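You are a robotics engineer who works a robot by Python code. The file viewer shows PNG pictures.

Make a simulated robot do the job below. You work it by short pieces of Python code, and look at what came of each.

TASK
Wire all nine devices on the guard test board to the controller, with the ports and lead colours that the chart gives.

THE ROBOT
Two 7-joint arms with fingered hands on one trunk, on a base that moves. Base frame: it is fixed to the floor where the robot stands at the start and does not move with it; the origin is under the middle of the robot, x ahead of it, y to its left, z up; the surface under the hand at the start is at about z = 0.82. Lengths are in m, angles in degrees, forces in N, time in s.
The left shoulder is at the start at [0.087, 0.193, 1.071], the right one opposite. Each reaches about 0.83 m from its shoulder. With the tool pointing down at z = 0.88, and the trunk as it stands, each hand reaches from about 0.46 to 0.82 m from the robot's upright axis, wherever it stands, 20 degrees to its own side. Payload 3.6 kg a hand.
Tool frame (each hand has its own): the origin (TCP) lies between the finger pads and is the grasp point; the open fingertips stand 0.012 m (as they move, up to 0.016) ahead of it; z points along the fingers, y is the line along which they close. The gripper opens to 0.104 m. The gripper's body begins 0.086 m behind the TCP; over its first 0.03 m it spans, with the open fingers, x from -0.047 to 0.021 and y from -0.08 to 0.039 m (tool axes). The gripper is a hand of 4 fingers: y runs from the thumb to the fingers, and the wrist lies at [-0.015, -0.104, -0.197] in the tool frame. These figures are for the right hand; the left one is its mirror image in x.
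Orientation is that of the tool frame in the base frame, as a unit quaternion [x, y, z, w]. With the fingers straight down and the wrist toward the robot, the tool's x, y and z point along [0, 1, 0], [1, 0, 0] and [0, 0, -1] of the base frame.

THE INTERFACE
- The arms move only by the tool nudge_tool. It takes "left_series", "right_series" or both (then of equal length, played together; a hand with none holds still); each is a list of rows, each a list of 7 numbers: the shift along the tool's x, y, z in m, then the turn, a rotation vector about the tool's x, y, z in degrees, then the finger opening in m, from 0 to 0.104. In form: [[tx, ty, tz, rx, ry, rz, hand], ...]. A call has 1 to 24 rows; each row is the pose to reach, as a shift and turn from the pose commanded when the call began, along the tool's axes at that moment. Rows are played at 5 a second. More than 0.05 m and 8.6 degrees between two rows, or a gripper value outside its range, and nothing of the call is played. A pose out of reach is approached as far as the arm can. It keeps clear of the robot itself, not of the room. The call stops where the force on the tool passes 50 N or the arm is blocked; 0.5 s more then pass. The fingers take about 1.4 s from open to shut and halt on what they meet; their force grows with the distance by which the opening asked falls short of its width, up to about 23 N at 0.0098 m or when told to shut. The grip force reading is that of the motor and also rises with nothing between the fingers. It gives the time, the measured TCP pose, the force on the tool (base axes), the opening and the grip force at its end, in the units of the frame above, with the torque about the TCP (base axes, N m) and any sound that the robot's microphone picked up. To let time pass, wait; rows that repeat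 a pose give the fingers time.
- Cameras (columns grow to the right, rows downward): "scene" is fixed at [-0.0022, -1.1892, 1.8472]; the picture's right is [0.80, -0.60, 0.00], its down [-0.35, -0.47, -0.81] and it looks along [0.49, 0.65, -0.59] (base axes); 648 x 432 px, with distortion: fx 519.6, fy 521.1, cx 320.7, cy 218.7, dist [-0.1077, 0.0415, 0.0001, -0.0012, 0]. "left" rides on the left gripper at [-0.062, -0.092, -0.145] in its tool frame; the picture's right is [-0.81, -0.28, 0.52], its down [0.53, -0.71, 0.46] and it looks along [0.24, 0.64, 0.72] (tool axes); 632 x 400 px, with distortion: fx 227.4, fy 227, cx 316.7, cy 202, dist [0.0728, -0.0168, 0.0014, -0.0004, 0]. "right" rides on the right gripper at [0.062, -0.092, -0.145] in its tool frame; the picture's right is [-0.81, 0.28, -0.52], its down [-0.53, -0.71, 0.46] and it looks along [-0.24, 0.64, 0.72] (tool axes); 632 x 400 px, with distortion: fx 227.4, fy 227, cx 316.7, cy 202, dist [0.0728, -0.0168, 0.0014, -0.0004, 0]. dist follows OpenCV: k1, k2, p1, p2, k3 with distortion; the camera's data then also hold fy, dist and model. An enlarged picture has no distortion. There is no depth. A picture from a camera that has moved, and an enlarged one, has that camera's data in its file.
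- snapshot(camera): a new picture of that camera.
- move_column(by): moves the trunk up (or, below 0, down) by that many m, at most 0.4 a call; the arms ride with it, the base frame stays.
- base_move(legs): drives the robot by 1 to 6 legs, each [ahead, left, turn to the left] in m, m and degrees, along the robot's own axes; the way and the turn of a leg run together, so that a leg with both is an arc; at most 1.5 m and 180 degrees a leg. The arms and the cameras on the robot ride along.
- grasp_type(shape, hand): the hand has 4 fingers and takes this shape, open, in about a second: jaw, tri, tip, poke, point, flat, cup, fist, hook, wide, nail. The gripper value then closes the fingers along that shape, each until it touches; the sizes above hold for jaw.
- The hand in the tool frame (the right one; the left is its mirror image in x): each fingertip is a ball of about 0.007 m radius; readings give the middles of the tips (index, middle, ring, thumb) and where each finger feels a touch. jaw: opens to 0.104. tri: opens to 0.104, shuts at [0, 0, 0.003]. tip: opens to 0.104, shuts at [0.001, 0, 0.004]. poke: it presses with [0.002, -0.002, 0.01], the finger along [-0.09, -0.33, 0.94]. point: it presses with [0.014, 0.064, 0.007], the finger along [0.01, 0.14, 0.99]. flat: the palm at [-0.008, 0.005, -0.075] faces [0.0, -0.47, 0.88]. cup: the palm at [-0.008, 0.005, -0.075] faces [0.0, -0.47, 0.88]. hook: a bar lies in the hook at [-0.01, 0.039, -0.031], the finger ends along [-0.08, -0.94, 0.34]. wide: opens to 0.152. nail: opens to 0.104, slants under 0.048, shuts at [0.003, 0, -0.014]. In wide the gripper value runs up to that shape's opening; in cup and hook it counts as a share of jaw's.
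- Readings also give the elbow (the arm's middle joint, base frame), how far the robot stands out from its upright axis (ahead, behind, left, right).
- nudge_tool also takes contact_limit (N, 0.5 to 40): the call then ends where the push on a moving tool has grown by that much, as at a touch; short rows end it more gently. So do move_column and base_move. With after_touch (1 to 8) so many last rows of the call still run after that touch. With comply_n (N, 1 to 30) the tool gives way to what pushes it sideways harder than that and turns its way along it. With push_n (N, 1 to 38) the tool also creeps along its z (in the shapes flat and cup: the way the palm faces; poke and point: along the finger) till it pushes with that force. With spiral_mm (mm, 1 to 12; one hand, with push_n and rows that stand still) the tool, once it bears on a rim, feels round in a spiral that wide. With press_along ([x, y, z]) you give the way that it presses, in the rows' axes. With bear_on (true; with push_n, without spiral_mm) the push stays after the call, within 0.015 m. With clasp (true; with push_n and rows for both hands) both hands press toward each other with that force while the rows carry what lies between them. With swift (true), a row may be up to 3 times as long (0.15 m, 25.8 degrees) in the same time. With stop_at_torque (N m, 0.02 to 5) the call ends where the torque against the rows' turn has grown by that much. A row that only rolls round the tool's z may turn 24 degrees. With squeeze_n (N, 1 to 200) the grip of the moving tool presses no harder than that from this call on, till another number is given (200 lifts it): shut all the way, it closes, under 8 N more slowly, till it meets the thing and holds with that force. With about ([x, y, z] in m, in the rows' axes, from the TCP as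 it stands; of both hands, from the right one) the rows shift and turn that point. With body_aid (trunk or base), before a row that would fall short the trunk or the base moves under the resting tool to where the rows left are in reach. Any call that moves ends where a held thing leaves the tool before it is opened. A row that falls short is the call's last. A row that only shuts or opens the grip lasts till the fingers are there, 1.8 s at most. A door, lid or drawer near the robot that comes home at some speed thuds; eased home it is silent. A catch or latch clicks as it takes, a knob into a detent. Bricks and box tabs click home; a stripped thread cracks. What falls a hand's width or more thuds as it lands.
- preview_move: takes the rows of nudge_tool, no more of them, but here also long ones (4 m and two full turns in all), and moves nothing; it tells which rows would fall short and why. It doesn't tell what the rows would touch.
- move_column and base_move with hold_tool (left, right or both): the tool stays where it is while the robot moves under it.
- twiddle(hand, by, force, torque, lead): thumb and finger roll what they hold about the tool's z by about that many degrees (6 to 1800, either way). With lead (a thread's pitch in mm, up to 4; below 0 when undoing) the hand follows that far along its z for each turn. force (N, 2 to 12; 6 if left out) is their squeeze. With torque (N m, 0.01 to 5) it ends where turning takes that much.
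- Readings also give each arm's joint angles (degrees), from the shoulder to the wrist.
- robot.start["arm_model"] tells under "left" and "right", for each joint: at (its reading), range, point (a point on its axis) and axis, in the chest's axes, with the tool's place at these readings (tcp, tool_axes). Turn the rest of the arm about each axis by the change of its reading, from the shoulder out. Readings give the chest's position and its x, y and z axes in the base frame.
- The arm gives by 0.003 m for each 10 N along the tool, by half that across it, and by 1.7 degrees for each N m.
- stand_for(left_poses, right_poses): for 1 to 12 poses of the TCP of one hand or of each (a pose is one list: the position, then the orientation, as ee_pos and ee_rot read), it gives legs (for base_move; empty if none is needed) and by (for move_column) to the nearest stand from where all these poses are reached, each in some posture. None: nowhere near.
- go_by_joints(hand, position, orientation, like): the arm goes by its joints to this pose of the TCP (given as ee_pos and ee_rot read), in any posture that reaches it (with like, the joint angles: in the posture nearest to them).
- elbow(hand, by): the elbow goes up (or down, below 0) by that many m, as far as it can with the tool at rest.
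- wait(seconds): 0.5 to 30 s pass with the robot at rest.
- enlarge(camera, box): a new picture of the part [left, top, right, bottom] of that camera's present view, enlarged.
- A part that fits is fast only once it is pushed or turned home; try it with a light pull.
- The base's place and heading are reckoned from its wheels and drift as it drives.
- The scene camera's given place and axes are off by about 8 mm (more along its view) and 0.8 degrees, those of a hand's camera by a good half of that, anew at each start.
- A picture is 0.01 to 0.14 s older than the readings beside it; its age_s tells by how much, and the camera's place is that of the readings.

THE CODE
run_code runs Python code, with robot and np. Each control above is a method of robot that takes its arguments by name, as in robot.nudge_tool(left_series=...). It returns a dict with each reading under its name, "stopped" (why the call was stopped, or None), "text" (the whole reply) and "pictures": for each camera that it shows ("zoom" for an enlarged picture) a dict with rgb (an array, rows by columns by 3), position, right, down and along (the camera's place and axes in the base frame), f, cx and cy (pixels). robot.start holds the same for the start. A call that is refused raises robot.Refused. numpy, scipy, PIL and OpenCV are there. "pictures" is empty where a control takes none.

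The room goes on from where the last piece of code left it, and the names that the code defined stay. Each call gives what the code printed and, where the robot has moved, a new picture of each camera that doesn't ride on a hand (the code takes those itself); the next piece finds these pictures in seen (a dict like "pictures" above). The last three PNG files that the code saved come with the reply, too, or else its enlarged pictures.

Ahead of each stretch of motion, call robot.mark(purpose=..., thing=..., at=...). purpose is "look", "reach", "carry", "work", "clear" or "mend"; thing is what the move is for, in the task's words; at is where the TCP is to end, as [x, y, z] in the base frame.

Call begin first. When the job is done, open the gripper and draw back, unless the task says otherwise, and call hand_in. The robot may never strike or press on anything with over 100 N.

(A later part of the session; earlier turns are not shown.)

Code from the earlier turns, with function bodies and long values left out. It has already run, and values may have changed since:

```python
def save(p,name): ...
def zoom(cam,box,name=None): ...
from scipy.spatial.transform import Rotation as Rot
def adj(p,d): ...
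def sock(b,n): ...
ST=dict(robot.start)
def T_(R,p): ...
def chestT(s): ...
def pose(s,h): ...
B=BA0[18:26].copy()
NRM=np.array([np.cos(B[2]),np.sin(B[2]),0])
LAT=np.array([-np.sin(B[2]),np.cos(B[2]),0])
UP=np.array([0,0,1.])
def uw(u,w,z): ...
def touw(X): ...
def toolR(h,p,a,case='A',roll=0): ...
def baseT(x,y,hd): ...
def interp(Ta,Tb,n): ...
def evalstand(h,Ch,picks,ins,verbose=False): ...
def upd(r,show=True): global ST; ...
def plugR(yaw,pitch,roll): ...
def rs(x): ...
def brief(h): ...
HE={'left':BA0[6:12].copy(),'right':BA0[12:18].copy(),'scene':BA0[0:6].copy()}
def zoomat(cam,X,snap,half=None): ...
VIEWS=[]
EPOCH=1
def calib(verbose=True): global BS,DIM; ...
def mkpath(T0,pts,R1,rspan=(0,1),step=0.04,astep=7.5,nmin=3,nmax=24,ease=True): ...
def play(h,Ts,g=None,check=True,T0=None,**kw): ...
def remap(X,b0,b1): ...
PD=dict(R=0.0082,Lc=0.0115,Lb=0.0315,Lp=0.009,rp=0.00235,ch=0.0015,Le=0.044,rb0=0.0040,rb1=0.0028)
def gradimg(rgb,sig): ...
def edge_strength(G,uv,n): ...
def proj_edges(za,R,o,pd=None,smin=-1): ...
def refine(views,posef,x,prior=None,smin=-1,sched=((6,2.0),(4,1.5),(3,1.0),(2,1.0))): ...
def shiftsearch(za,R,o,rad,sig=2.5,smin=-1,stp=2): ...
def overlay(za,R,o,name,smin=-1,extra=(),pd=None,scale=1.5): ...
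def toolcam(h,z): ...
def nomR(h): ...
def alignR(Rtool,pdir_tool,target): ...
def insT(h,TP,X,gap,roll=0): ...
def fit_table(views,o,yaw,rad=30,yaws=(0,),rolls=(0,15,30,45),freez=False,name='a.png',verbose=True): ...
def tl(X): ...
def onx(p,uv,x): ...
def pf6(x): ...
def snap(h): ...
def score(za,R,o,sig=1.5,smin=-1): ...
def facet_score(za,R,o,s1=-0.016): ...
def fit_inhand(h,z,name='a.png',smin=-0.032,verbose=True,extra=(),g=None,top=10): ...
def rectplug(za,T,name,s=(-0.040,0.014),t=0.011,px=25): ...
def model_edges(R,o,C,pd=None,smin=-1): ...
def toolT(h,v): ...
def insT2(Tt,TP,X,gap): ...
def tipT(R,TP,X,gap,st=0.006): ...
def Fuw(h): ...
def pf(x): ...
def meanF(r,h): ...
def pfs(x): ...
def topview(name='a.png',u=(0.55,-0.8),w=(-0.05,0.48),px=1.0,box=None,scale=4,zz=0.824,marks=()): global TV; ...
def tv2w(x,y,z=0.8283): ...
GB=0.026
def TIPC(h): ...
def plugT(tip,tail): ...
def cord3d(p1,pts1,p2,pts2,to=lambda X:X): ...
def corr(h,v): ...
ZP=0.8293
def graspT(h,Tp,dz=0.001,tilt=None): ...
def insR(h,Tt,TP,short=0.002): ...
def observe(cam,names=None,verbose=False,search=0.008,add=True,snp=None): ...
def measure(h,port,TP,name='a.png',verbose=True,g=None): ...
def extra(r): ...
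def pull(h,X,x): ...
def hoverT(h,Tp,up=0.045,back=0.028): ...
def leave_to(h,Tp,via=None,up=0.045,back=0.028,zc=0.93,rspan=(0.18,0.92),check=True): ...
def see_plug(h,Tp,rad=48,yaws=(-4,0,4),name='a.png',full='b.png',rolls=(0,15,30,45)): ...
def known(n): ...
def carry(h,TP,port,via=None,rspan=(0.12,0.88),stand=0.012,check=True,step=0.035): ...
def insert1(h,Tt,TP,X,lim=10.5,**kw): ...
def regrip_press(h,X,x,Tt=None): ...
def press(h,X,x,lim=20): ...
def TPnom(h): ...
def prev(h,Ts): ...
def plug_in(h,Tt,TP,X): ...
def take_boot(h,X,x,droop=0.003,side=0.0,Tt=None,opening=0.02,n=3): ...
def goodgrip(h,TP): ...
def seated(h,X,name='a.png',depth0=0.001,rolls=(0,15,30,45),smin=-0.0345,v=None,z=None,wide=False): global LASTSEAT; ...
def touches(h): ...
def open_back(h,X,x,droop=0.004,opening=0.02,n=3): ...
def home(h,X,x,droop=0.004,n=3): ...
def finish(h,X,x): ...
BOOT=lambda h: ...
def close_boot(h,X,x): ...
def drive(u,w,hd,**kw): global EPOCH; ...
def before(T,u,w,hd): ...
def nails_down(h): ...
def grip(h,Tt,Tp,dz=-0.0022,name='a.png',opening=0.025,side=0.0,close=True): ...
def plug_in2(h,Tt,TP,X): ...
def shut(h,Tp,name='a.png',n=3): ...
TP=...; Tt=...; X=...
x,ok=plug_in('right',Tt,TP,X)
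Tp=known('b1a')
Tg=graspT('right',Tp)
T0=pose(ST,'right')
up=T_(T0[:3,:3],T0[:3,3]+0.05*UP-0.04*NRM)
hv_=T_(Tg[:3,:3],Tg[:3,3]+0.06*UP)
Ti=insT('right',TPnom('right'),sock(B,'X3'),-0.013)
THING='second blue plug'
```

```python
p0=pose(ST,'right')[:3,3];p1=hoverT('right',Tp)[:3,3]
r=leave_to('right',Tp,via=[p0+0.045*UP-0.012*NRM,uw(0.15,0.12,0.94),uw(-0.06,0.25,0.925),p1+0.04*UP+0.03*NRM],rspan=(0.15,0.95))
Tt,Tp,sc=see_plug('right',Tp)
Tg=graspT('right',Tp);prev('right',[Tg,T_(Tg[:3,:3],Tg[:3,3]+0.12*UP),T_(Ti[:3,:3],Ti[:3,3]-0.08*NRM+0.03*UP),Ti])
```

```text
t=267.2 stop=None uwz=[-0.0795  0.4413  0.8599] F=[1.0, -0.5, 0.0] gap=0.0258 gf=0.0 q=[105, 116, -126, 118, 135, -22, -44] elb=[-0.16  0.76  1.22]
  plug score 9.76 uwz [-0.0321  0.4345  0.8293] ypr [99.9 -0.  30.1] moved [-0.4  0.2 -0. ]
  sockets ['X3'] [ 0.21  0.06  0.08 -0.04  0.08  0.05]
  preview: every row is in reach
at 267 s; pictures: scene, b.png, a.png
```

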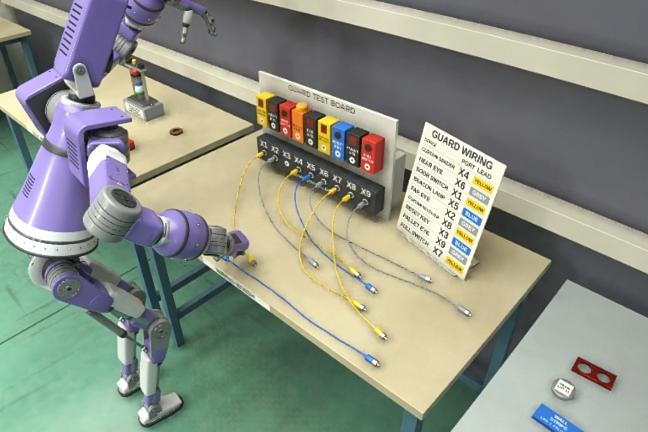

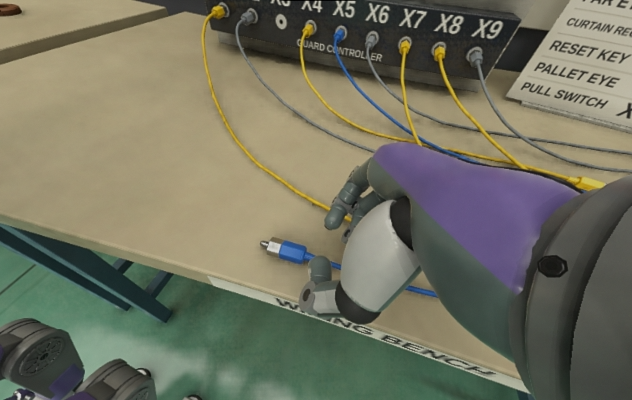

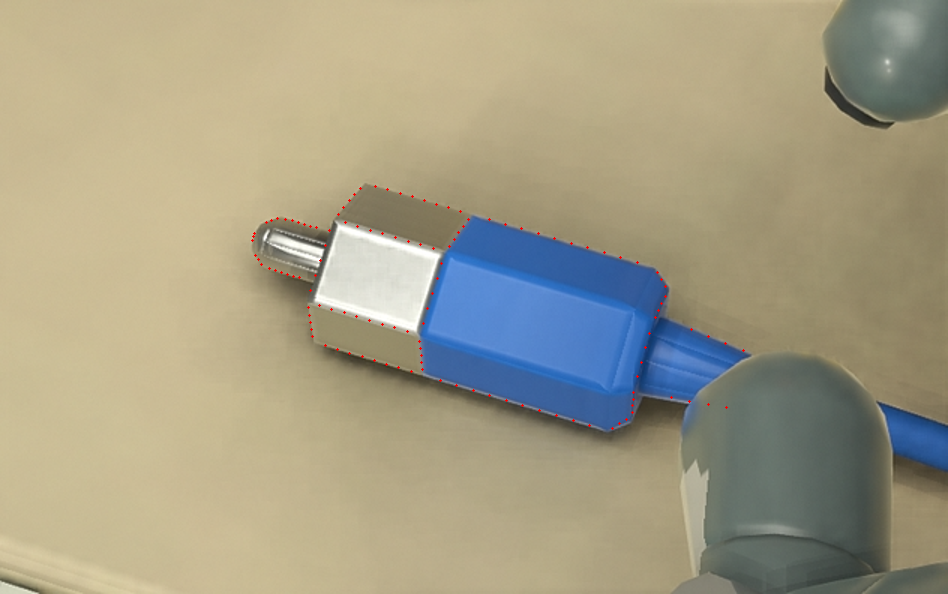

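```python
TP,sc=grip('right',Tt,Tp,name='b.png')
port='X3';PORTNAME='port X3'
if TP is not None and goodgrip('right',TP):
    p0=pose(ST,'right')[:3,3];p1=insT('right',TP,sock(B,port),0.012)[:3,3]
    for via in ([p0+0.07*UP+0.005*NRM,uw(-0.05,0.36,0.95),uw(0.06,0.2,0.96),p1-0.06*NRM+0.025*UP,p1-0.025*NRM+0.003*UP],[p0+0.06*UP+0.005*NRM,uw(-0.07,0.32,0.93),uw(0.03,0.18,0.945),p1-0.06*NRM+0.025*UP,p1-0.025*NRM+0.003*UP]):
        try: X=carry('right',TP,port,via=via,rspan=(0.2,0.9),step=0.035);break
        except RuntimeError as e: print(str(e)[:200])
    Tt,TP=measure('right',port,TP,g=[0.003,-0.002,-0.016]);print(insR('right',Tt,TP)[1:])
```

```text
t=268.8 stop=None uwz=[-0.0566  0.4322  0.8146] F=[-0.8, -0.1, 6.9] gap=0.0263 gf=0.1 q=[114, 110, -142, 116, 138, -13, -49] elb=[-0.18  0.73  1.19]
   > right_touch: [[-0.0028, 0.0232, -0.0091], -, -, [-0.0013, -0.0229, -0.0083]]
t=269.9 stop=None uwz=[-0.0559  0.4332  0.8138] F=[0.9, -0.3, 0.0] gap=0.0132 gf=6.6 q=[114, 110, -141, 116, 138, -13, -49] elb=[-0.17  0.73  1.19]
   > right_touch: [[0.0031, 0.0074, -0.0135], -, -, [0.0018, -0.01, -0.0137]]
  F [-0.5 -0.8  0. ]
  score 6.59 (9.13,2.54) front [27.4 -2.9 -3.2] ypr [ 1.  -0.2 28.6] grip pt [  4.2  -2.4 -15. ]
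  score 6.27 (9.05,2.78) front [27.2 -2.4 -2.3] ypr [ 1.3  0.  28.8] grip pt [  4.   -1.8 -14.1]
t=274.8 stop=None uwz=[0.1165 0.0418 0.8822] F=[-0.1, -0.6, -0.5] gap=0.0094 gf=5.5 q=[92, 18, -87, 74, 29, -98, 152] elb=[0.02 0.34 1.1 ]
   > right_touch: [[0.003, 0.0068, -0.0135], -, -, [0.004, -0.0088, -0.0116]]
  score 4.53 (8.33,3.80) front [29.  -3.2 -6. ] ypr [ 1.5 11.1 18.9] grip pt [  4.   -2.5 -13.1]
  score 1.25 (7.97,6.71) front [29.2 -3.5 -6.8] ypr [ 1.3 10.1 42.5] grip pt [  4.3  -2.9 -14.3]
 sockets ['X3'] dv [-0.52  0.51 -0.14 -0.05 -0.06 -0.01] cost 0.9
 tip-socket uwz mm [-0.07 10.76  5.81] axis lat,up deg [ 0.5 11.3]
(np.float64(4.269956273682186), np.float64(0.014483035758189121))
at 275 s; pictures: scene, b.png, a.png
```

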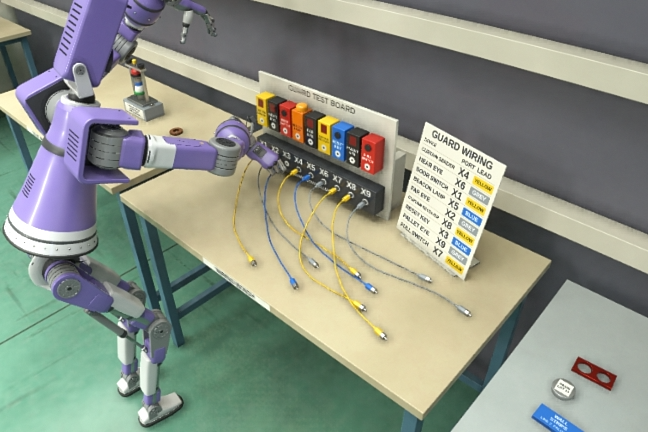

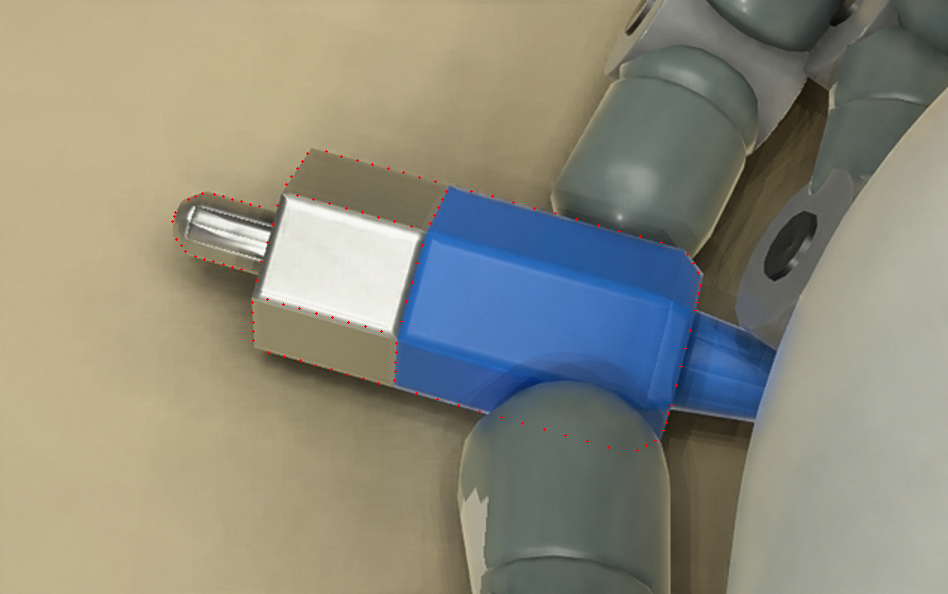

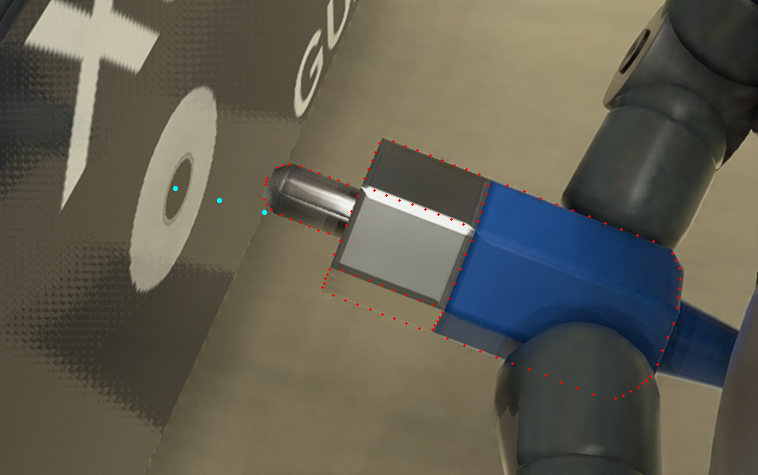

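```python
def insert1(h,Tt,TP,X,lim=10.5,**kw):
    R,ang,cw=insR(h,Tt,TP);tip=(Tt@TP)[:3,3]+PD['Lp']*(Tt@TP)[:3,0];g0=(X-tip)@NRM
    big=np.degrees(np.linalg.norm(Rot.from_matrix(R@Tt[:3,:3].T).as_rotvec()))>7
    I=interp(Tt,tipT(R,TP,X,max(0.004,g0-0.005)),6)
    Ts=([I[1],I[4]] if big else [I[3]])+[tipT(R,TP,X,max(0.0035,g0-0.006),0.0085),tipT(R,TP,X,0.002,0.0085)]
    for g in np.arange(0.0,-0.0125,-0.002):
        k=np.clip((-g-0.001)/0.005,0,1);Ts.append(tipT(R,TP,X,g,0.008*(1-k)-0.02*k))
    robot.mark(purpose='work',thing=THING+' into '+PORTNAME,at=[float(v) for v in tipT(R,TP,X,-0.005)[:3,3]])
    r=play(h,Ts,0.0,T0=Tt,check=False,contact_limit=lim,**kw);print('  lean',round(ang,1),'F',Fuw(h))
    return r
x,ok=plug_in2('right',Tt,TP,X);print(ok)
```

```text
t=277.2 stop=stopped in row 10 (right hand): the force on the tool changed by as much as was asked; the commanded pose now lies on the row's line, as far along as the tool got uwz=[0.1155 0.0321 0.8837] F=[-1.5, -0.5, 0.4] gap=0.0087 gf=10.7 q=[94, 14, -85, 63, 34, -97, 142] elb=[0.04 0.33 1.11]
   > right_touch: [[0.0035, 0.0075, -0.013], -, -, [0.0049, -0.0088, -0.0093]]
   > stopped in row 10 (right hand): the force on the tool changed by as much as was asked; the commanded pose now lies on the row's line, as far along as the tool got
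  lean 4.3 F [-0.2  1.6  0.4]
 seat: score 3.7 gap 5.80 mm, offs [-0.1  0. ], yaw/pitch/roll [ 3.   2.  21.2] ['X3', 'D2']
t=278.8 stop=stopped in row 5 (right hand): the force on the tool changed by as much as was asked; the commanded pose now lies on the row's line, as far along as the tool got uwz=[0.1166 0.0275 0.884 ] F=[-4.0, -0.6, -1.1] gap=0.0088 gf=20.6 q=[94, 13, -85, 62, 34, -96, 141] elb=[0.05 0.33 1.12]
   > right_touch: [[0.0034, 0.0056, -0.0145], -, -, [0.0046, -0.0095, -0.0116]]
   > stopped in row 5 (right hand): the force on the tool changed by as much as was asked; the commanded pose now lies on the row's line, as far along as the tool got
  F [ 0.1  4.  -1.1]
 seat: score 3.7 gap 4.22 mm, offs [-0.1  0.1], yaw/pitch/roll [ 1.1 -1.5 12.5] ['X3', 'D2']
t=280.2 stop=None uwz=[0.1181 0.0447 0.8777] F=[0.2, 0.2, 0.0] gap=0.0203 gf=0.0 q=[91, 18, -86, 73, 29, -98, 149] elb=[0.02 0.34 1.11]
 seat: score 3.5 gap 4.38 mm, offs [0. 0.], yaw/pitch/roll [0.8 1.4 9.2] ['X3']
  boot from tips uwz [ 0.4 -0.5  2.5]
t=281.7 stop=None uwz=[0.1177 0.0433 0.8802] F=[-0.6, -1.0, -0.3] gap=0.0029 gf=11.5 q=[91, 18, -85, 72, 29, -98, 149] elb=[0.02 0.34 1.1 ]
   > right_touch: [[0.0052, 0.002, -0.014], -, -, [0.004, -0.0051, -0.0147]]
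  F [-0.9  0.8 -0.3]
 seat: score 3.5 gap 4.64 mm, offs [0.1 0. ], yaw/pitch/roll [-1.7  0.8  9.3] ['X3']
  boot off axis 1.6 -0.6 boot in tool [  4.6  -3.4 -15.8]
t=283.7 stop=stopped in row 8 (right hand): the force on the tool changed by as much as was asked; the commanded pose now lies on the row's line, as far along as the tool got uwz=[0.1171 0.0376 0.8809] F=[-5.4, -1.6, 0.7] gap=0.0028 gf=11.4 q=[91, 17, -85, 70, 29, -97, 148] elb=[0.03 0.34 1.1 ]
   > right_touch: [[0.0049, 0.0001, -0.0132], -, -, [0.0016, -0.0044, -0.0146]]
   > heard: snap
   > stopped in row 8 (right hand): the force on the tool changed by as much as was asked; the commanded pose now lies on the row's line, as far along as the tool got
  F [-0.6  5.6  0.7] moved 5.7
 seat: score 1.9 gap 1.03 mm, offs [-0.1  0. ], yaw/pitch/roll [-3.2 -4.7  5.4] ['X3']
t=284.5 stop=None uwz=[0.1166 0.0398 0.881 ] F=[8.1, 0.3, -0.4] gap=0.0 gf=22.3 q=[91, 18, -84, 72, 29, -98, 148] elb=[0.02 0.35 1.1 ]
   > right_touch: [[0.0053, 0.0009, -0.0136], -, -, [0.0023, -0.0045, -0.0149]]
  pull [-1.1 -8.  -0.4]
 seat: score 2.1 gap 0.70 mm, offs [-0.1 -0.1], yaw/pitch/roll [-0.1 -1.   7.2] ['X3']
True
at 285 s; pictures: scene, b.png, a.png, c.png
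```

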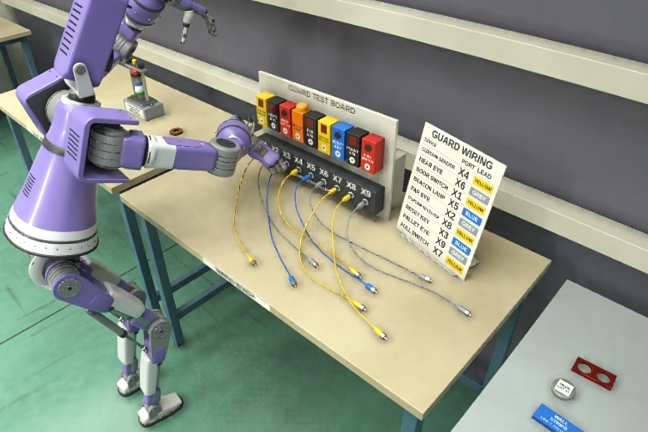

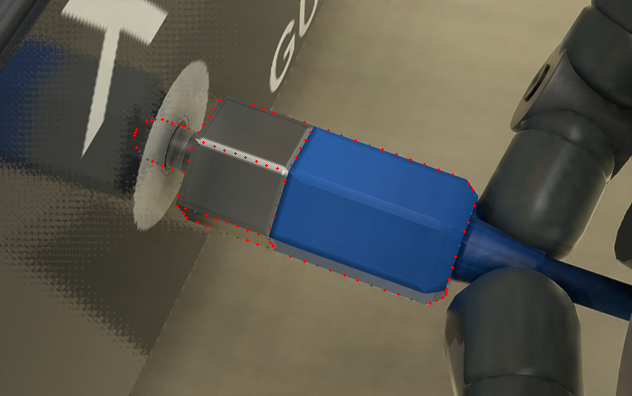

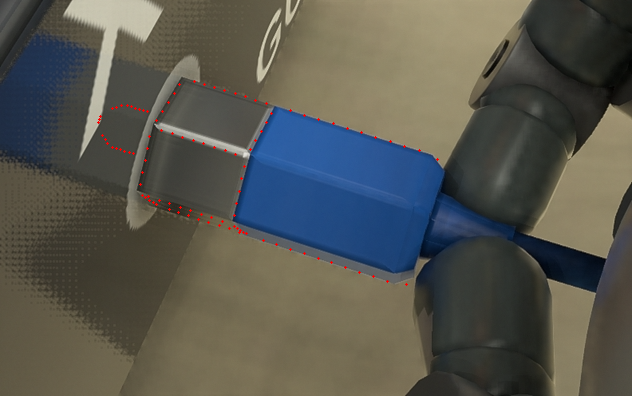

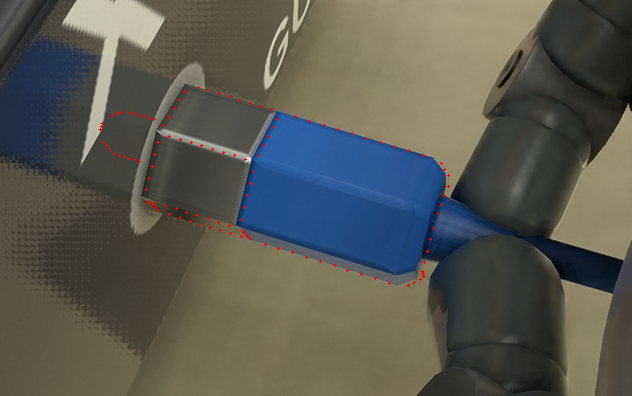

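```python
M=topview(u=(0.3,-0.8),w=(-0.03,0.48),px=1.3,scale=4)
```

```text
at 285 s; pictures: a.png
```

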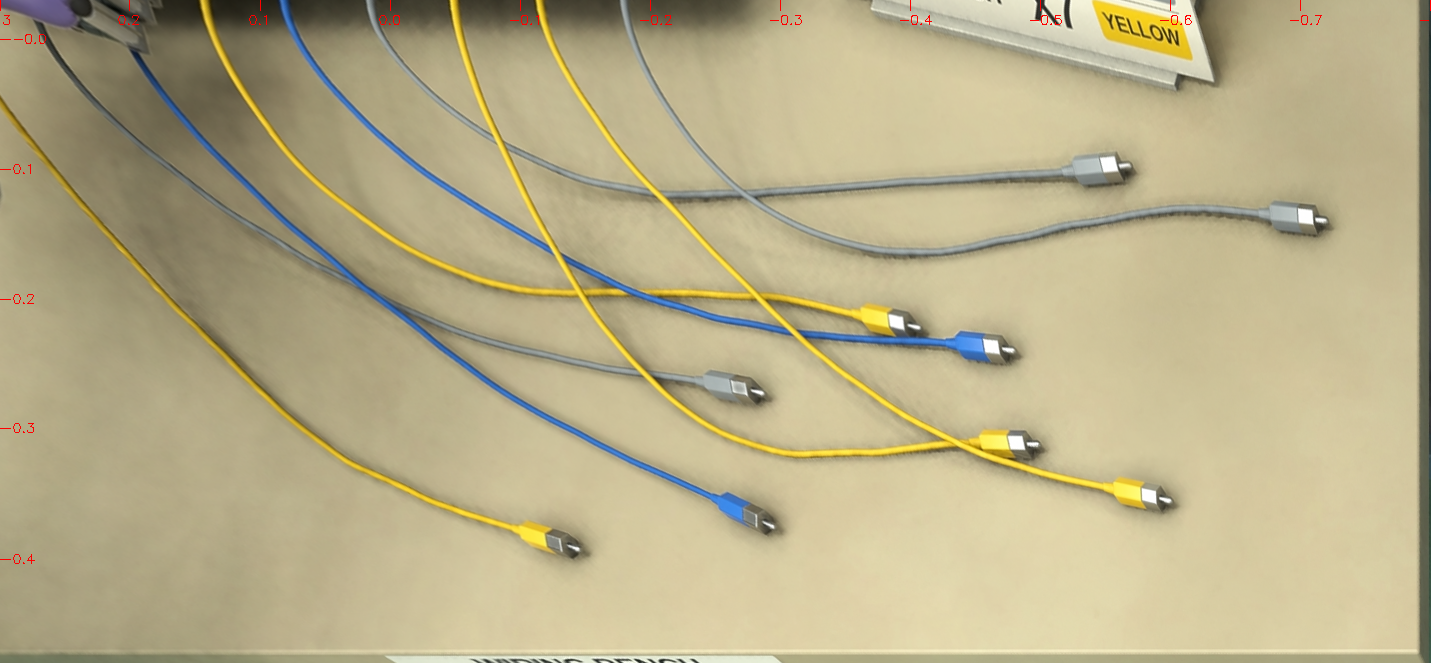

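```python
ends={'y1':((581,552),(513,527)),'b1':((774,529),(716,496)),'g1':((763,394),(697,379)),'y3':((1039,447),(971,441)),'y2':((1171,503),(1105,487)),
'b2':((1014,352),(948,343)),'y4':((919,329),(853,313)),'g2':((1327,223),(1260,213)),'g3':((1131,169),(1063,171))}
DEV={'y1':'D3','b1':'D7','g1':'D5','y3':'D9','y2':'D6','b2':'D4','y4':'D1','g2':'D8','g3':'D2'}
FE={n:plugT(tv2w(*a_,z=ZP),tv2w(*b_,z=ZP)) for n,(a_,b_) in ends.items()}
for n,T in FE.items(): print(n,DEV[n],touw(T[:3,3]),round(np.degrees(np.arctan2(T[:3,0]@LAT,T[:3,0]@NRM))))
C0=chestT(ST);B00=baseT(*ST['robot x, y, heading']);CH=np.linalg.inv(B00)@C0;print(CH[:3,3],np.degrees(np.arcsin(-CH[2,0])))
CH2=T_(Rot.from_euler('y',17.2,degrees=True).as_matrix(),[0.021,0,CH[2,3]+0.082])
def stand2(u,w,hd,Cb=CH2):
    P=uw(u,w,0);return baseT(P[0],P[1],hd)@Cb
def insTr(h,X,gap,roll,pitch=8):
    m=1 if h=='right' else -1
    R=nomR(h)@plugR(np.radians(2*m),np.radians(pitch),0);TP=T_(R,np.array([0.003*m,-0.002,-0.0155])+GB*R[:,0]);return insT(h,TP,X,gap,roll=roll)
picks=[(n,graspT('left',T)) for n,T in FE.items()]
for roll in (0,20,-20):
    T=insTr('left',sock(B,'D5'),-0.012,roll);print(roll,touw(T[:3,:3]@[0.015,-0.104,-0.197]+T[:3,3]))
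```

```text
y1 D3 [-0.1433  0.3952  0.8293] -110
b1 D7 [-0.2916  0.3762  0.8293] -120
g1 D5 [-0.2822  0.2754  0.8293] -103
y3 D9 [-0.4932  0.3172  0.8293] -95
y2 D6 [-0.5945  0.3587  0.8293] -104
b2 D4 [-0.4742  0.244   0.8293] -98
y4 D1 [-0.4016  0.2255  0.8293] -104
g2 D8 [-0.7137  0.1452  0.8293] -98
g3 D2 [-0.5636  0.1055  0.8293] -88
[0.0434 0.0015 1.227 ] 23.52184640258011
0 [-0.105   0.0955  1.1927]
20 [-0.1552  0.0955  1.1468]
-20 [-0.042   0.0955  1.2186]
at 285 s; pictures: none, as the robot has not moved
```

```python
qp=np.array([80,50,-80,95,40,-35,70.]);qi=np.array([100,35,-85,70,25,-90,135.])
DS=('D1','D2','D3','D5','D7','D8','D9')
print([n for n,_ in picks],DS)
for roll in (0,-15):
  ins=[(s_,insTr('left',sock(B,s_),-0.012,roll)) for s_ in DS]
  for u,w,hd in [(-0.28,0.66,10),(-0.28,0.63,10),(-0.35,0.64,10),(-0.35,0.64,20),(-0.45,0.66,10),(-0.55,0.66,10),(-0.4,0.66,-5),(-0.2,0.66,10)]:
    e=np.round(evalstand('left',stand2(u,w,hd),picks,ins)).astype(int);print(roll,u,w,hd,e[:9],e[9:])
evalstand('left',stand2(-0.33,0.64,12),picks,ins,True);
```

```text
['y1', 'b1', 'g1', 'y3', 'y2', 'b2', 'y4', 'g2', 'g3'] ('D1', 'D2', 'D3', 'D5', 'D7', 'D8', 'D9')
0 -0.28 0.66 10 [  29   33   41   29   13   30   42 -274  -55] [41 36 29 18 13 12 11]
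0 -0.28 0.63 10 [  26   29   36   30   14   32   44 -238  -74] [41 33 26 14  8  6  7]
0 -0.35 0.64 10 [  33   29   37   42   27   43   49 -141   15] [30 43 35 22 12 10  8]
0 -0.35 0.64 20 [  36   34   43   36   21   35   45 -349  -53] [-18  28  39  26  17  15  13]
0 -0.45 0.66 10 [42 37 45 35 40 46 50  5 31] [-56 -24  19  35  22  18  14]
0 -0.55 0.66 10 [37 24 27 31 31 44 50 28 47] [-119  -80  -45   31   33   26   21]
0 -0.4 0.66 -5 [-118   29   35   31   40   40   41   16   41] [-3 45 44 28 15 10  7]
0 -0.2 0.66 10 [  26   37   46   14  -76   15   29 -391 -214] [ 34  27  22  14  13  -2 -76]
-15 -0.28 0.66 10 [  29   33   41   29   13   30   42 -274  -55] [27 41 35 25 19 17 18]
-15 -0.28 0.63 10 [  26   29   36   30   14   32   44 -238  -74] [44 38 33 22 15 13 12]
-15 -0.35 0.64 10 [  33   29   37   42   27   43   49 -141   15] [-11  39  40  29  20  17  14]
-15 -0.35 0.64 20 [  36   34   43   36   21   35   45 -349  -53] [-36  -8  36  31  23  21  20]
-15 -0.45 0.66 10 [42 37 45 35 40 46 50  5 31] [-72 -40 -16  40  29  25  21]
-15 -0.55 0.66 10 [37 24 27 31 31 44 50 28 47] [-134  -95  -61   -7   38   32   28]
-15 -0.4 0.66 -5 [-118   29   35   31   40   40   41   16   41] [-29  28  48  36  24  19  15]
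-15 -0.2 0.66 10 [  26   37   46   14  -76   15   29 -391 -214] [ 39  33  28  20  17  19 -19]
y1   e=  0.0 m=  32 [ 32  74 -75 112   9  -3  73] elb [0.16 0.58 1.2 ] wr [0.01 0.45 0.99]
b1   e=  0.0 m=  30 [ 47  53 -87 114  19 -23  62] elb [0.1  0.51 1.12] wr [-0.13  0.41  0.99]
g1   e=  0.0 m=  38 [ 48  48 -79 106  16 -28  76] elb [0.08 0.49 1.11] wr [-0.14  0.35  0.99]
y3   e=  0.0 m=  37 [ 39  14 -80  99  -9 -57  92] elb [-0.08  0.49  1.02] wr [-0.36  0.41  0.99]
y2   e=  0.0 m=  22 [ 40  -1 -85  86  -8 -55  88] elb [-0.17  0.48  1.02] wr [-0.45  0.43  0.99]
b2   e=  0.0 m=  38 [ 49  15 -79  90   4 -47  85] elb [-0.08  0.44  1.04] wr [-0.34  0.33  0.99]
y4   e=  0.0 m=  50 [ 54  27 -81  92  18 -36  75] elb [-0.02  0.43  1.07] wr [-0.26  0.3   0.99]
g2   e=193.9 m=   1 [  66  -22 -103    6   36  -20   82] elb [-0.27  0.4   1.11] wr [-0.37  0.19  0.93]
g3   e=  0.1 m=   6 [ 64 -17 -79  34  13 -31  86] elb [-0.25  0.39  1.11] wr [-0.44  0.21  0.99]
D1   e=  4.6 m=   5 [ 96  32 -71   7  60 -59  77] elb [0.02 0.34 1.26] wr [0.18 0.1  1.21]
D2   e=  0.0 m=  41 [ 91  45 -72  43  54 -70 101] elb [0.07 0.38 1.24] wr [0.12 0.1  1.21]
D3   e=  0.0 m=  38 [ 89  45 -73  57  51 -77 112] elb [0.07 0.38 1.24] wr [0.06 0.1  1.21]
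D5   e=  0.0 m=  28 [ 88  39 -73  70  47 -87 128] elb [0.05 0.36 1.23] wr [-0.06  0.1   1.21]
D7   e=  0.1 m=  19 [ 88  26 -74  72  44 -96 139] elb [-0.01  0.33  1.22] wr [-0.18  0.1   1.21]
D8   e=  0.1 m=  16 [ 88  18 -74  69  43 -99 143] elb [-0.05  0.32  1.21] wr [-0.24  0.1   1.21]
D9   e=  0.1 m=  15 [  89    9  -74   62   41 -100  145] elb [-0.1   0.31  1.21] wr [-0.3   0.1   1.21]
at 285 s; pictures: none, as the robot has not moved
```

```python
Bn=baseT(*ST['robot x, y, heading']);T0=pose(ST,'right');p0=T0[:3,3]
ppark=(Bn@[0.38,-0.40,1.20,1])[:3];Rpark=toolR('right',Bn[:3,:3]@[0.35,0.94,0],8)
robot.mark(purpose='clear',thing='right hand off the controller',at=[float(v) for v in ppark])
Ts=[T0]+mkpath(T0,[p0+0.045*UP-0.012*NRM,uw(0.09,0.13,1.02),ppark],Rpark,rspan=(0.15,1),step=0.042,nmax=23)
r=play('right',Ts,[0.02]+[0.03]*(len(Ts)-1))
SA=(-0.30,0.65,10)
robot.mark(purpose='reach',thing='free end of the blue lead from X3',at=[float(v) for v in graspT('left',FE['b1'])[:3,3]])
r=upd(robot.move_column(by=0.08),False);print(ST['stopped'],ST['chest position'],ST['trunk travel left (down, up)'])
drive(*SA)
r=upd(robot.grasp_type(shape='nail',hand='left'),False);brief('left');brief('right');print(ST['left_fingertips'])
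vl=observe('left',search=0.02,verbose=True);v=observe('right',search=0.02,verbose=True)
save(vl['snap'],'a.png');save(v['snap'],'b.png')
```

```text
t=289.9 stop=None uwz=[-0.1234  0.3266  1.2004] F=[-0.1, -0.4, 0.6] gap=0.0294 gf=0.1 q=[122, 97, -61, 123, 88, -92, 47] elb=[-0.2   0.66  1.23]
None [0.1827, 0.2492, 1.3091] [-0.528, 0.008]
base [0.3118, -0.3599, 10.5] [-0.3117  0.6454  0.    ] None ['stops so far: 1']
t=298.4 stop=None uwz=[-0.1723  0.1083  1.4001] F=[-0.5, -0.2, -0.1] gap=0.0977 gf=0.0 q=[108, 20, -41, 74, 50, -115, 33] elb=[-0.03  0.34  1.37]
t=298.4 stop=None uwz=[-0.7092  0.2681  1.2783] F=[-0.8, -0.2, 0.1] gap=0.0294 gf=0.0 q=[82, 90, -40, 116, 83, -90, 48] elb=[-0.81  0.61  1.33]
[[0.0004, 0.0574, 0.0021], [0.0089, -0.0031, -0.0459], [0.0254, -0.0056, -0.0519], [0.0003, -0.0593, 0.0013]]
left D1:102,11.2,[-3.1, 3.9] D2:102,11.2,[-2.4, 3.7] D3:109,11.2,[-2.0, 3.5] D6:109,11.2,[-0.7, 2.7] D7:119,11.3,[-0.3, 2.5] D8:120,11.2,[-0.0, 2.2] D9:118,11.2,[0.2, 1.9]
right
at 301 s; pictures: scene, a.png, b.png
```

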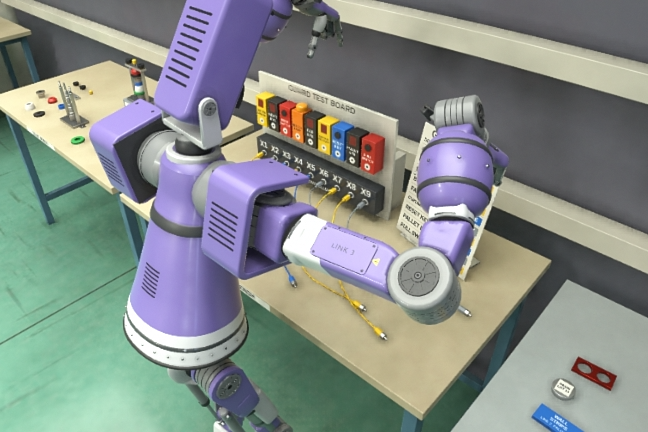

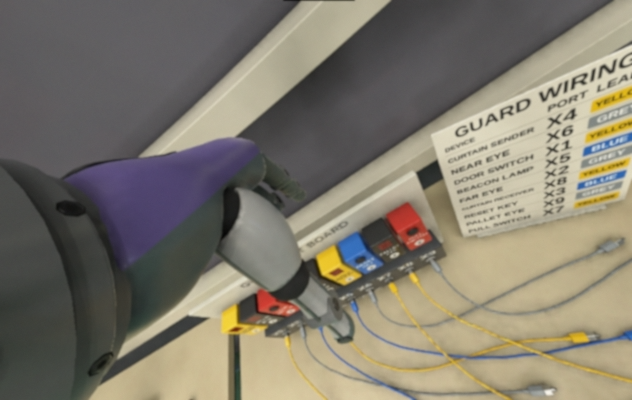

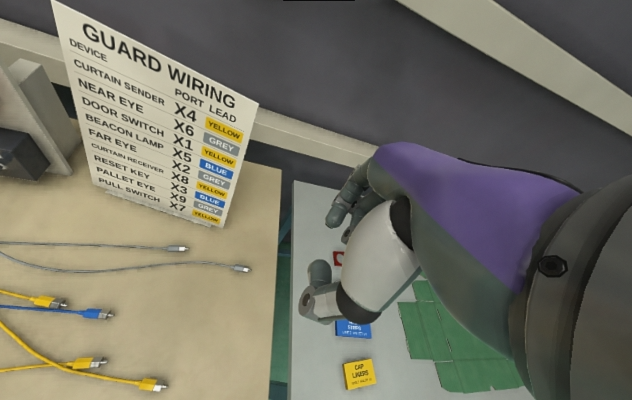

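```python
import inspect
Bold=B.copy() if hasattr(B,'copy') else list(B)
print('B before',B,EPOCH,[ (v['cam'],v['epoch'],len(v['ob'])) for v in VIEWS[-4:]])
FEuw={k:(touw(T[:3,3]),np.degrees(np.arctan2(T[:3,0]@LAT,T[:3,0]@NRM))) for k,T in FE.items()}
calib()
print('B after',B)
for k in FE: print(k,FEuw[k],DEV[k])
sL=snap('left');save(sL,'a.png');sR=snap('right');save(sR,'b.png')
```

```text
B before [0.8934 0.059  0.1743 0.0601 0.897  1.0272 0.     0.    ] 3 [('left', 2, 9), ('right', 2, 5), ('right', 2, 3), ('left', 3, 7)]
cost 52.6 n 766 max 2.5
scene [-6.05  3.87  0.21 -0.45  0.02  0.39] +- [2.84 2.01 1.87 0.05 0.1  0.08]
left [-0.53  2.97 -3.32  0.26 -0.33  0.54] +- [0.96 0.8  1.08 0.07 0.06 0.07]
right [-1.05 -4.25  0.26  0.07 -0.14  0.35] +- [0.32 0.95 1.02 0.03 0.05 0.05]
dim [0.0601 0.897  1.0272] [0.0001 0.0014 0.0014] EP0 [0.8945 0.0582 0.1723] EP [0.8946 0.0591 0.1723] [0.0017 0.0012 0.0027]
last dv [array([ 0.63, -0.2 ,  0.04,  0.05,  0.09,  0.02]), array([ 0.04,  0.03,  0.05, -0.  ,  0.02, -0.01])]
B after [0.8946 0.0591 0.1723 0.0601 0.897  1.0272 0.     0.    ]
y1 (array([-0.1433,  0.3952,  0.8293]), np.float64(-110.18580300946535)) D3
b1 (array([-0.2916,  0.3762,  0.8293]), np.float64(-119.6383836881522)) D7
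g1 (array([-0.2822,  0.2754,  0.8293]), np.float64(-102.80426606528701)) D5
y3 (array([-0.4932,  0.3172,  0.8293]), np.float64(-95.04245106917094)) D9
y2 (array([-0.5945,  0.3587,  0.8293]), np.float64(-103.62699485989188)) D6
b2 (array([-0.4742,  0.244 ,  0.8293]), np.float64(-97.76516601842528)) D4
y4 (array([-0.4016,  0.2255,  0.8293]), np.float64(-103.62699485989202)) D1
g2 (array([-0.7137,  0.1452,  0.8293]), np.float64(-98.48894388050505)) D8
g3 (array([-0.5636,  0.1055,  0.8293]), np.float64(-88.31531568210367)) D2
at 304 s; pictures: a.png, b.png
```

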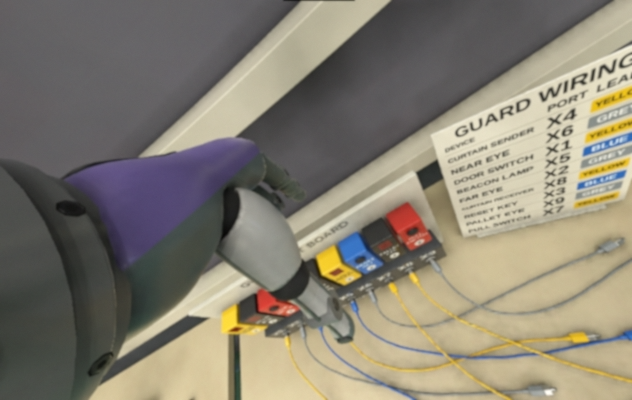

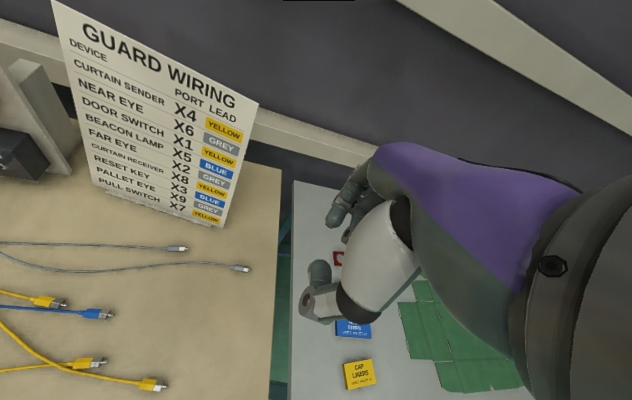

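```python
def remapT(T,b0,b1):
    return T_(Rot.from_euler('z',b1[2]-b0[2]).as_matrix()@T[:3,:3],remap(T[:3,3],b0,b1))
FE={k:remapT(T,Bold,B) for k,T in FE.items()}
for k,T in FE.items(): print(k,touw(T[:3,3]))
s=snap('scene');save(s,'a.png')
topview('b.png',u=(0.45,-0.8),w=(-0.05,0.5),px=1.0)
z=zoom('left',[200,180,632,400]);save(z,'c.png')
```

```text
y1 [-0.1433  0.3952  0.8293]
b1 [-0.2916  0.3762  0.8293]
g1 [-0.2822  0.2754  0.8293]
y3 [-0.4932  0.3172  0.8293]
y2 [-0.5945  0.3587  0.8293]
b2 [-0.4742  0.244   0.8293]
y4 [-0.4016  0.2255  0.8293]
g2 [-0.7137  0.1452  0.8293]
g3 [-0.5636  0.1055  0.8293]
at 314 s; pictures: a.png, b.png, c.png
```

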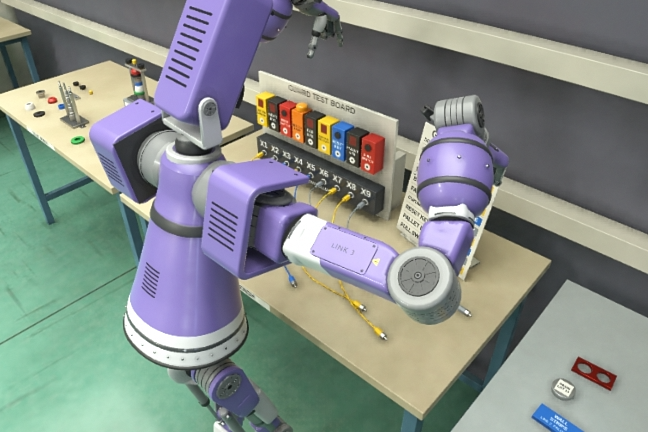

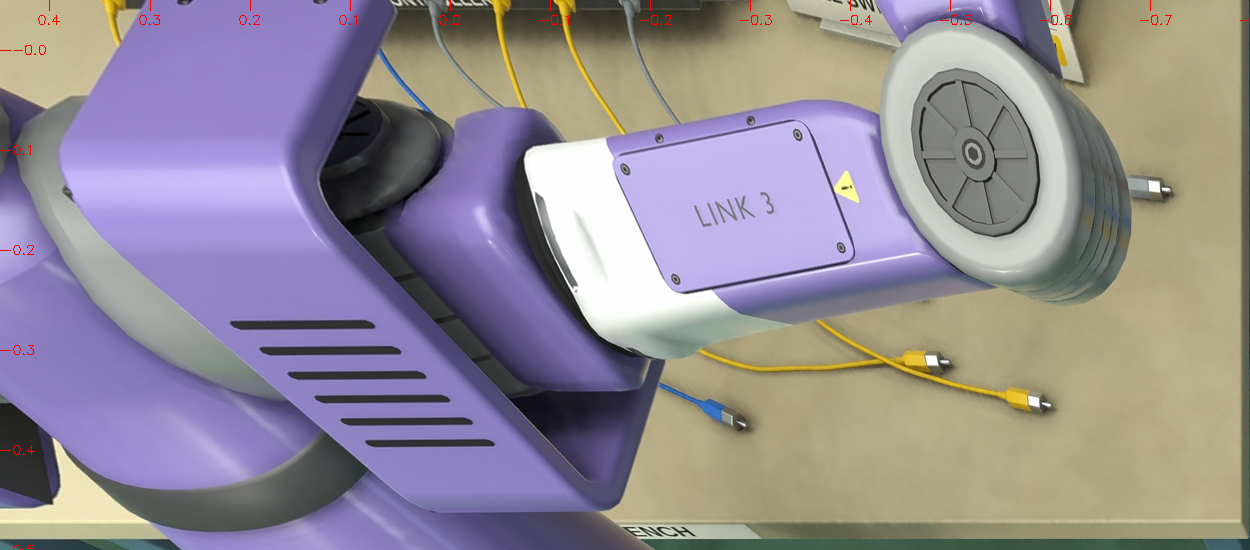

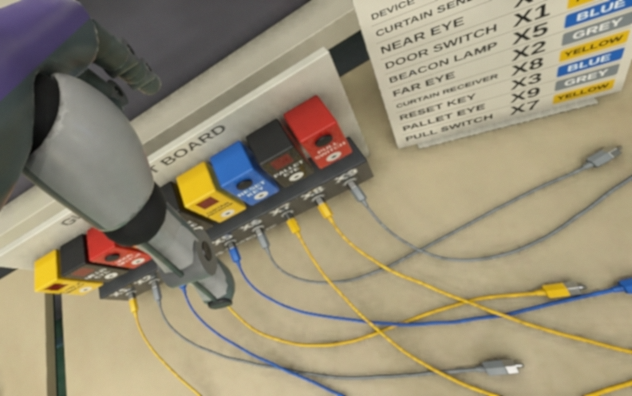

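```python
h='left'
Tp=FE['b1'];Th=hoverT(h,Tp);T0=pose(ST,h)
print(touw(T0[:3,3]),touw(Th[:3,3]),np.degrees(np.linalg.norm(Rot.from_matrix(T0[:3,:3].T@Th[:3,:3]).as_rotvec())))
print(np.round(np.array([LAT,-NRM,UP])@T0[:3,:3],2));print(np.round(np.array([LAT,-NRM,UP])@Th[:3,:3],2))
Ts=mkpath(T0,[uw(-0.17,0.22,1.25),uw(-0.24,0.33,1.0),Th[:3,3]],Th[:3,:3],rspan=(0.0,0.9),step=0.04)
print(len(Ts));prev(h,Ts)
print([k for k in ST if 'chest' in k or 'trunk' in k]); print(ST['text'][:3000])
```

```text
[-0.1723  0.1091  1.4001] [-0.2467  0.3547  0.8603] 40.32828927535853
[[ 1.    0.01  0.  ]
 [ 0.01 -1.   -0.  ]
 [ 0.    0.   -1.  ]]
[[ 0.77 -0.49 -0.39]
 [-0.44 -0.87  0.22]
 [-0.45 -0.   -0.89]]
18
  preview: every row is in reach
['trunk travel left (down, up)', 'chest position', 'chest axes']
clock: 298.4
left_ee_pos: [0.8166, -0.1294, 1.4001]
left_ee_rot: [0.641, 0.768, 0.002, 0.0]
left_contact_force: [-0.5, -0.2, -0.1]
left_wrist_torque: [-0.03, 0.03, -0.04]
left_finger_gap: 0.0977
left_grasp_force: 0.0
left_shape: nail
left_fingertips: [[0.0004, 0.0574, 0.0021], [0.0089, -0.0031, -0.0459], [0.0254, -0.0056, -0.0519], [0.0003, -0.0593, 0.0013]]
left_joint angles: [107.6, 19.7, -40.7, 74.5, 49.7, -114.9, 33.4]
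left_elbow: [0.5616, -0.0292, 1.3742]
right_ee_pos: [0.7523, -0.6859, 1.2783]
right_ee_rot: [0.767, 0.638, 0.054, -0.045]
right_contact_force: [-0.8, -0.2, 0.1]
right_wrist_torque: [-0.02, 0.02, 0.03]
right_finger_gap: 0.0294
right_grasp_force: 0.0
right_shape: nail
right_fingertips: [[0.0023, 0.0226, -0.0136], [-0.0095, -0.005, -0.0472], [-0.0249, -0.0069, -0.0562], [0.0022, -0.0228, -0.0133]]
right_joint angles: [82.4, 90.1, -39.5, 116.2, 83.0, -89.6, 47.5]
right_elbow: [0.4367, -0.8481, 1.3254]
trunk travel left (down, up): [-0.527, 0.009]
robot x, y, heading: [0.3118, -0.3601, 10.5]
stands out: [0.603, 0.26, 0.357, 0.567]
chest position: [0.3046, -0.3599, 1.3096]
chest axes: [[0.9717, 0.1759, -0.1578], [-0.1782, 0.984, 0.0], [0.1552, 0.0281, 0.9875]]
stops so far: 1
at 317 s; pictures: scene
```

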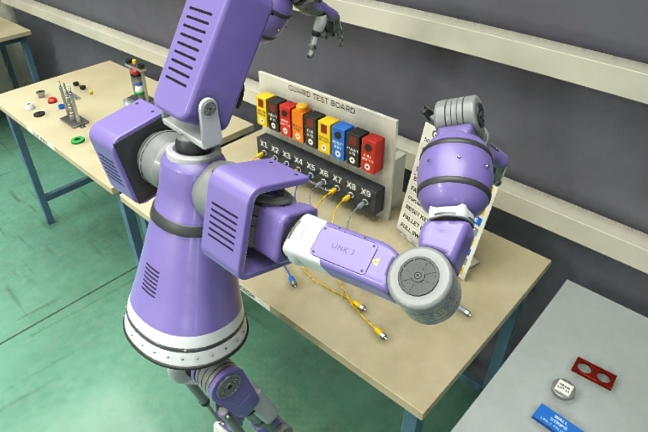

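```python
THING='free end of the blue lead from X3';PORTNAME='the reset key';port='D7'
robot.mark(purpose='reach',thing=THING,at=[float(v) for v in graspT(h,Tp)[:3,3]])
gs=list(np.clip(np.linspace(0.098,-0.02,len(Ts)),0.026,0.104))
r=play(h,Ts,gs)
Tt,Tp,sc=see_plug(h,Tp)
print(ST['chest position'],ST['left_fingertips'])
```

```text
t=321.3 stop=None uwz=[-0.2473  0.3541  0.8613] F=[0.3, 0.9, 0.7] gap=0.027 gf=0.0 q=[33, 55, -69, 117, 42, -30, 41] elb=[0.12 0.55 1.13]
  plug score 9.21 uwz [-0.2921  0.3734  0.827 ] ypr [-106.    0.   30.] moved [ 2.9 -0.  -2.3]
  sockets [] [0. 0. 0. 0. 0. 0.]
[0.3044, -0.36, 1.3098] [[-0.0018, 0.0198, -0.0138], [0.0088, -0.0041, -0.0472], [0.0249, -0.0068, -0.0546], [-0.002, -0.0205, -0.0152]]
at 321 s; pictures: scene, b.png, a.png
```

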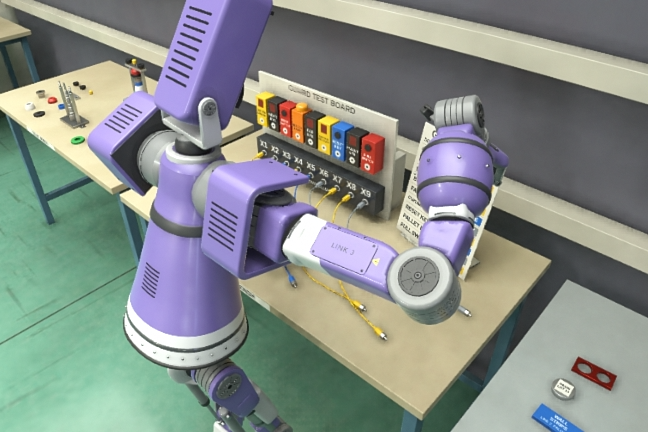

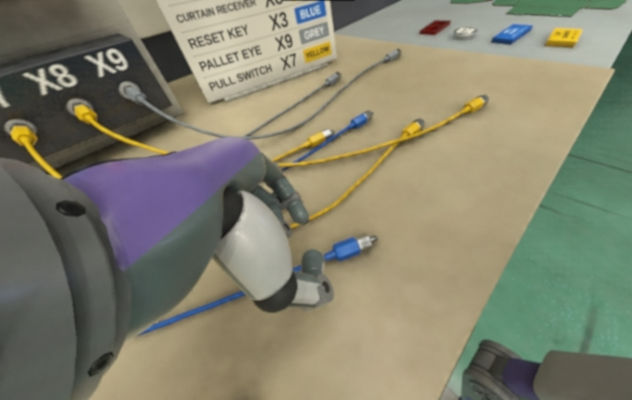

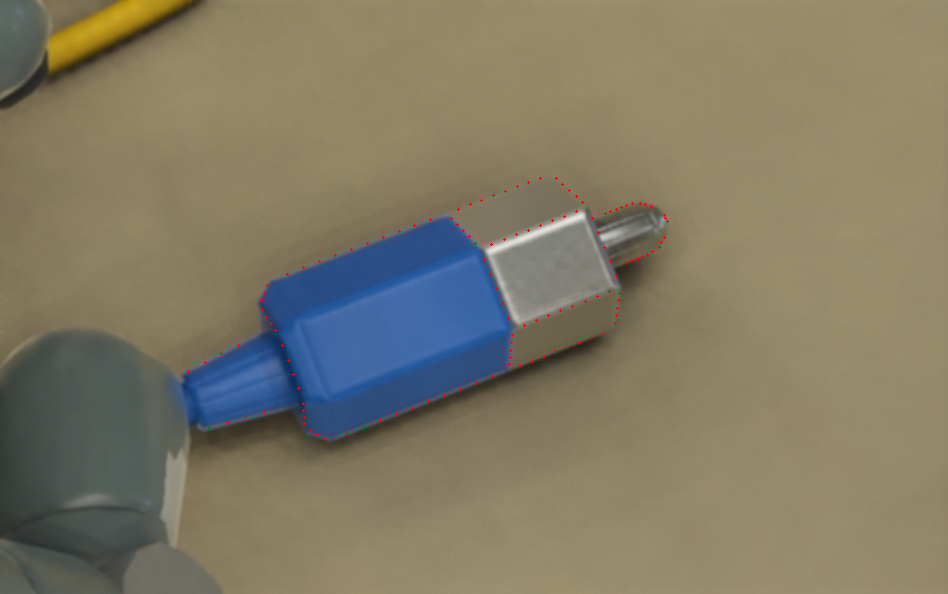

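```python
s=snap(h);z=zoomat(h,Tp[:3,3]-0.014*Tp[:3,0],s);za=adj(z,HE[h])
for zz in (0.8273,0.8293):
    o=Tp[:3,3].copy();o[2]=zz
    Tp2,sc=fit_table([za],o,np.arctan2(Tp[1,0],Tp[0,0]),rad=20,yaws=(0,),rolls=(30,),freez=True,name=None)
print(graspT(h,Tp,-0.0022)[:3,3], ST['left_fingertips'],ST['right_fingertips'])
```

```text
plug score 9.18 uwz [-0.2923  0.3733  0.8267] ypr [-106.2    0.2   29.9] moved [ 0.1 -0.2 -0.6]
  plug score 9.19 uwz [-0.2922  0.3734  0.8268] ypr [-106.2    0.2   30. ] moved [ 0.1 -0.1 -2.5]
[ 0.5832 -0.2721  0.8108] [[-0.0018, 0.0198, -0.0138], [0.0088, -0.0041, -0.0472], [0.0249, -0.0068, -0.0546], [-0.002, -0.0205, -0.0152]] [[0.0023, 0.0226, -0.0136], [-0.0095, -0.005, -0.0472], [-0.0249, -0.0069, -0.0562], [0.0022, -0.0228, -0.0133]]
at 321 s; pictures: 1043_zoom.png
```

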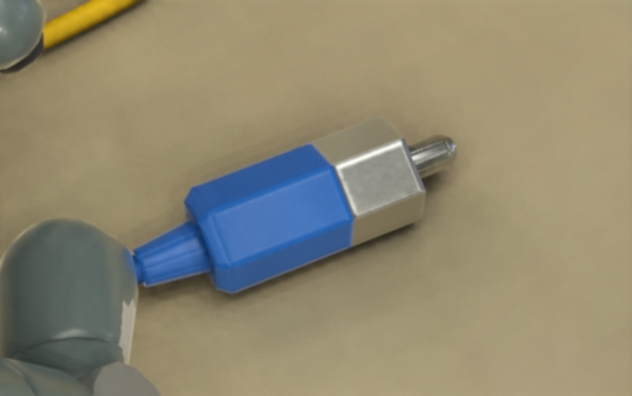

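```python
ZP=0.8271
TP,sc=grip(h,Tt,Tp,dz=0.0)
print(touches(h),Fuw(h)); 
if TP is not None: print(goodgrip(h,TP))
save(snap(h),'b.png')
```

```text
t=322.9 stop=None uwz=[-0.272   0.362   0.8144] F=[-0.7, 0.7, 2.1] gap=0.027 gf=0.0 q=[25, 47, -66, 110, 29, -29, 46] elb=[0.09 0.56 1.08]
   > left_touch: [-, -, -, [0.0039, -0.0237, -0.0084]]
t=324.8 stop=None uwz=[-0.2717  0.3641  0.8137] F=[-1.1, 1.1, 3.9] gap=0.0119 gf=11.5 q=[25, 47, -66, 110, 29, -29, 46] elb=[0.09 0.56 1.08]
   > left_touch: [[-0.0041, 0.0073, -0.0147], -, -, [-0.0022, -0.0092, -0.0144]]
  F [1.3 0.9 3.9]
  score 6.06 (8.71,2.65) front [-26.8  -2.8  -3.8] ypr [-2.2 -0.6 31.2] grip pt [ -3.8  -1.8 -15.8]
  score 5.92 (8.71,2.79) front [-26.6  -2.3  -3. ] ypr [-2.4 -0.3 33.4] grip pt [ -3.5  -1.2 -14.9]
  score 2.11 (5.82,3.71) front [-24.6  -2.5  -0. ] ypr [-2.  -4.7 15.4] grip pt [ -2.5  -1.6 -13.7]
[[-0.0041, 0.0073, -0.0147], None, None, [-0.0022, -0.0092, -0.0144]] [1.3 0.9 3.9]
True
at 325 s; pictures: scene, a.png, b.png
```

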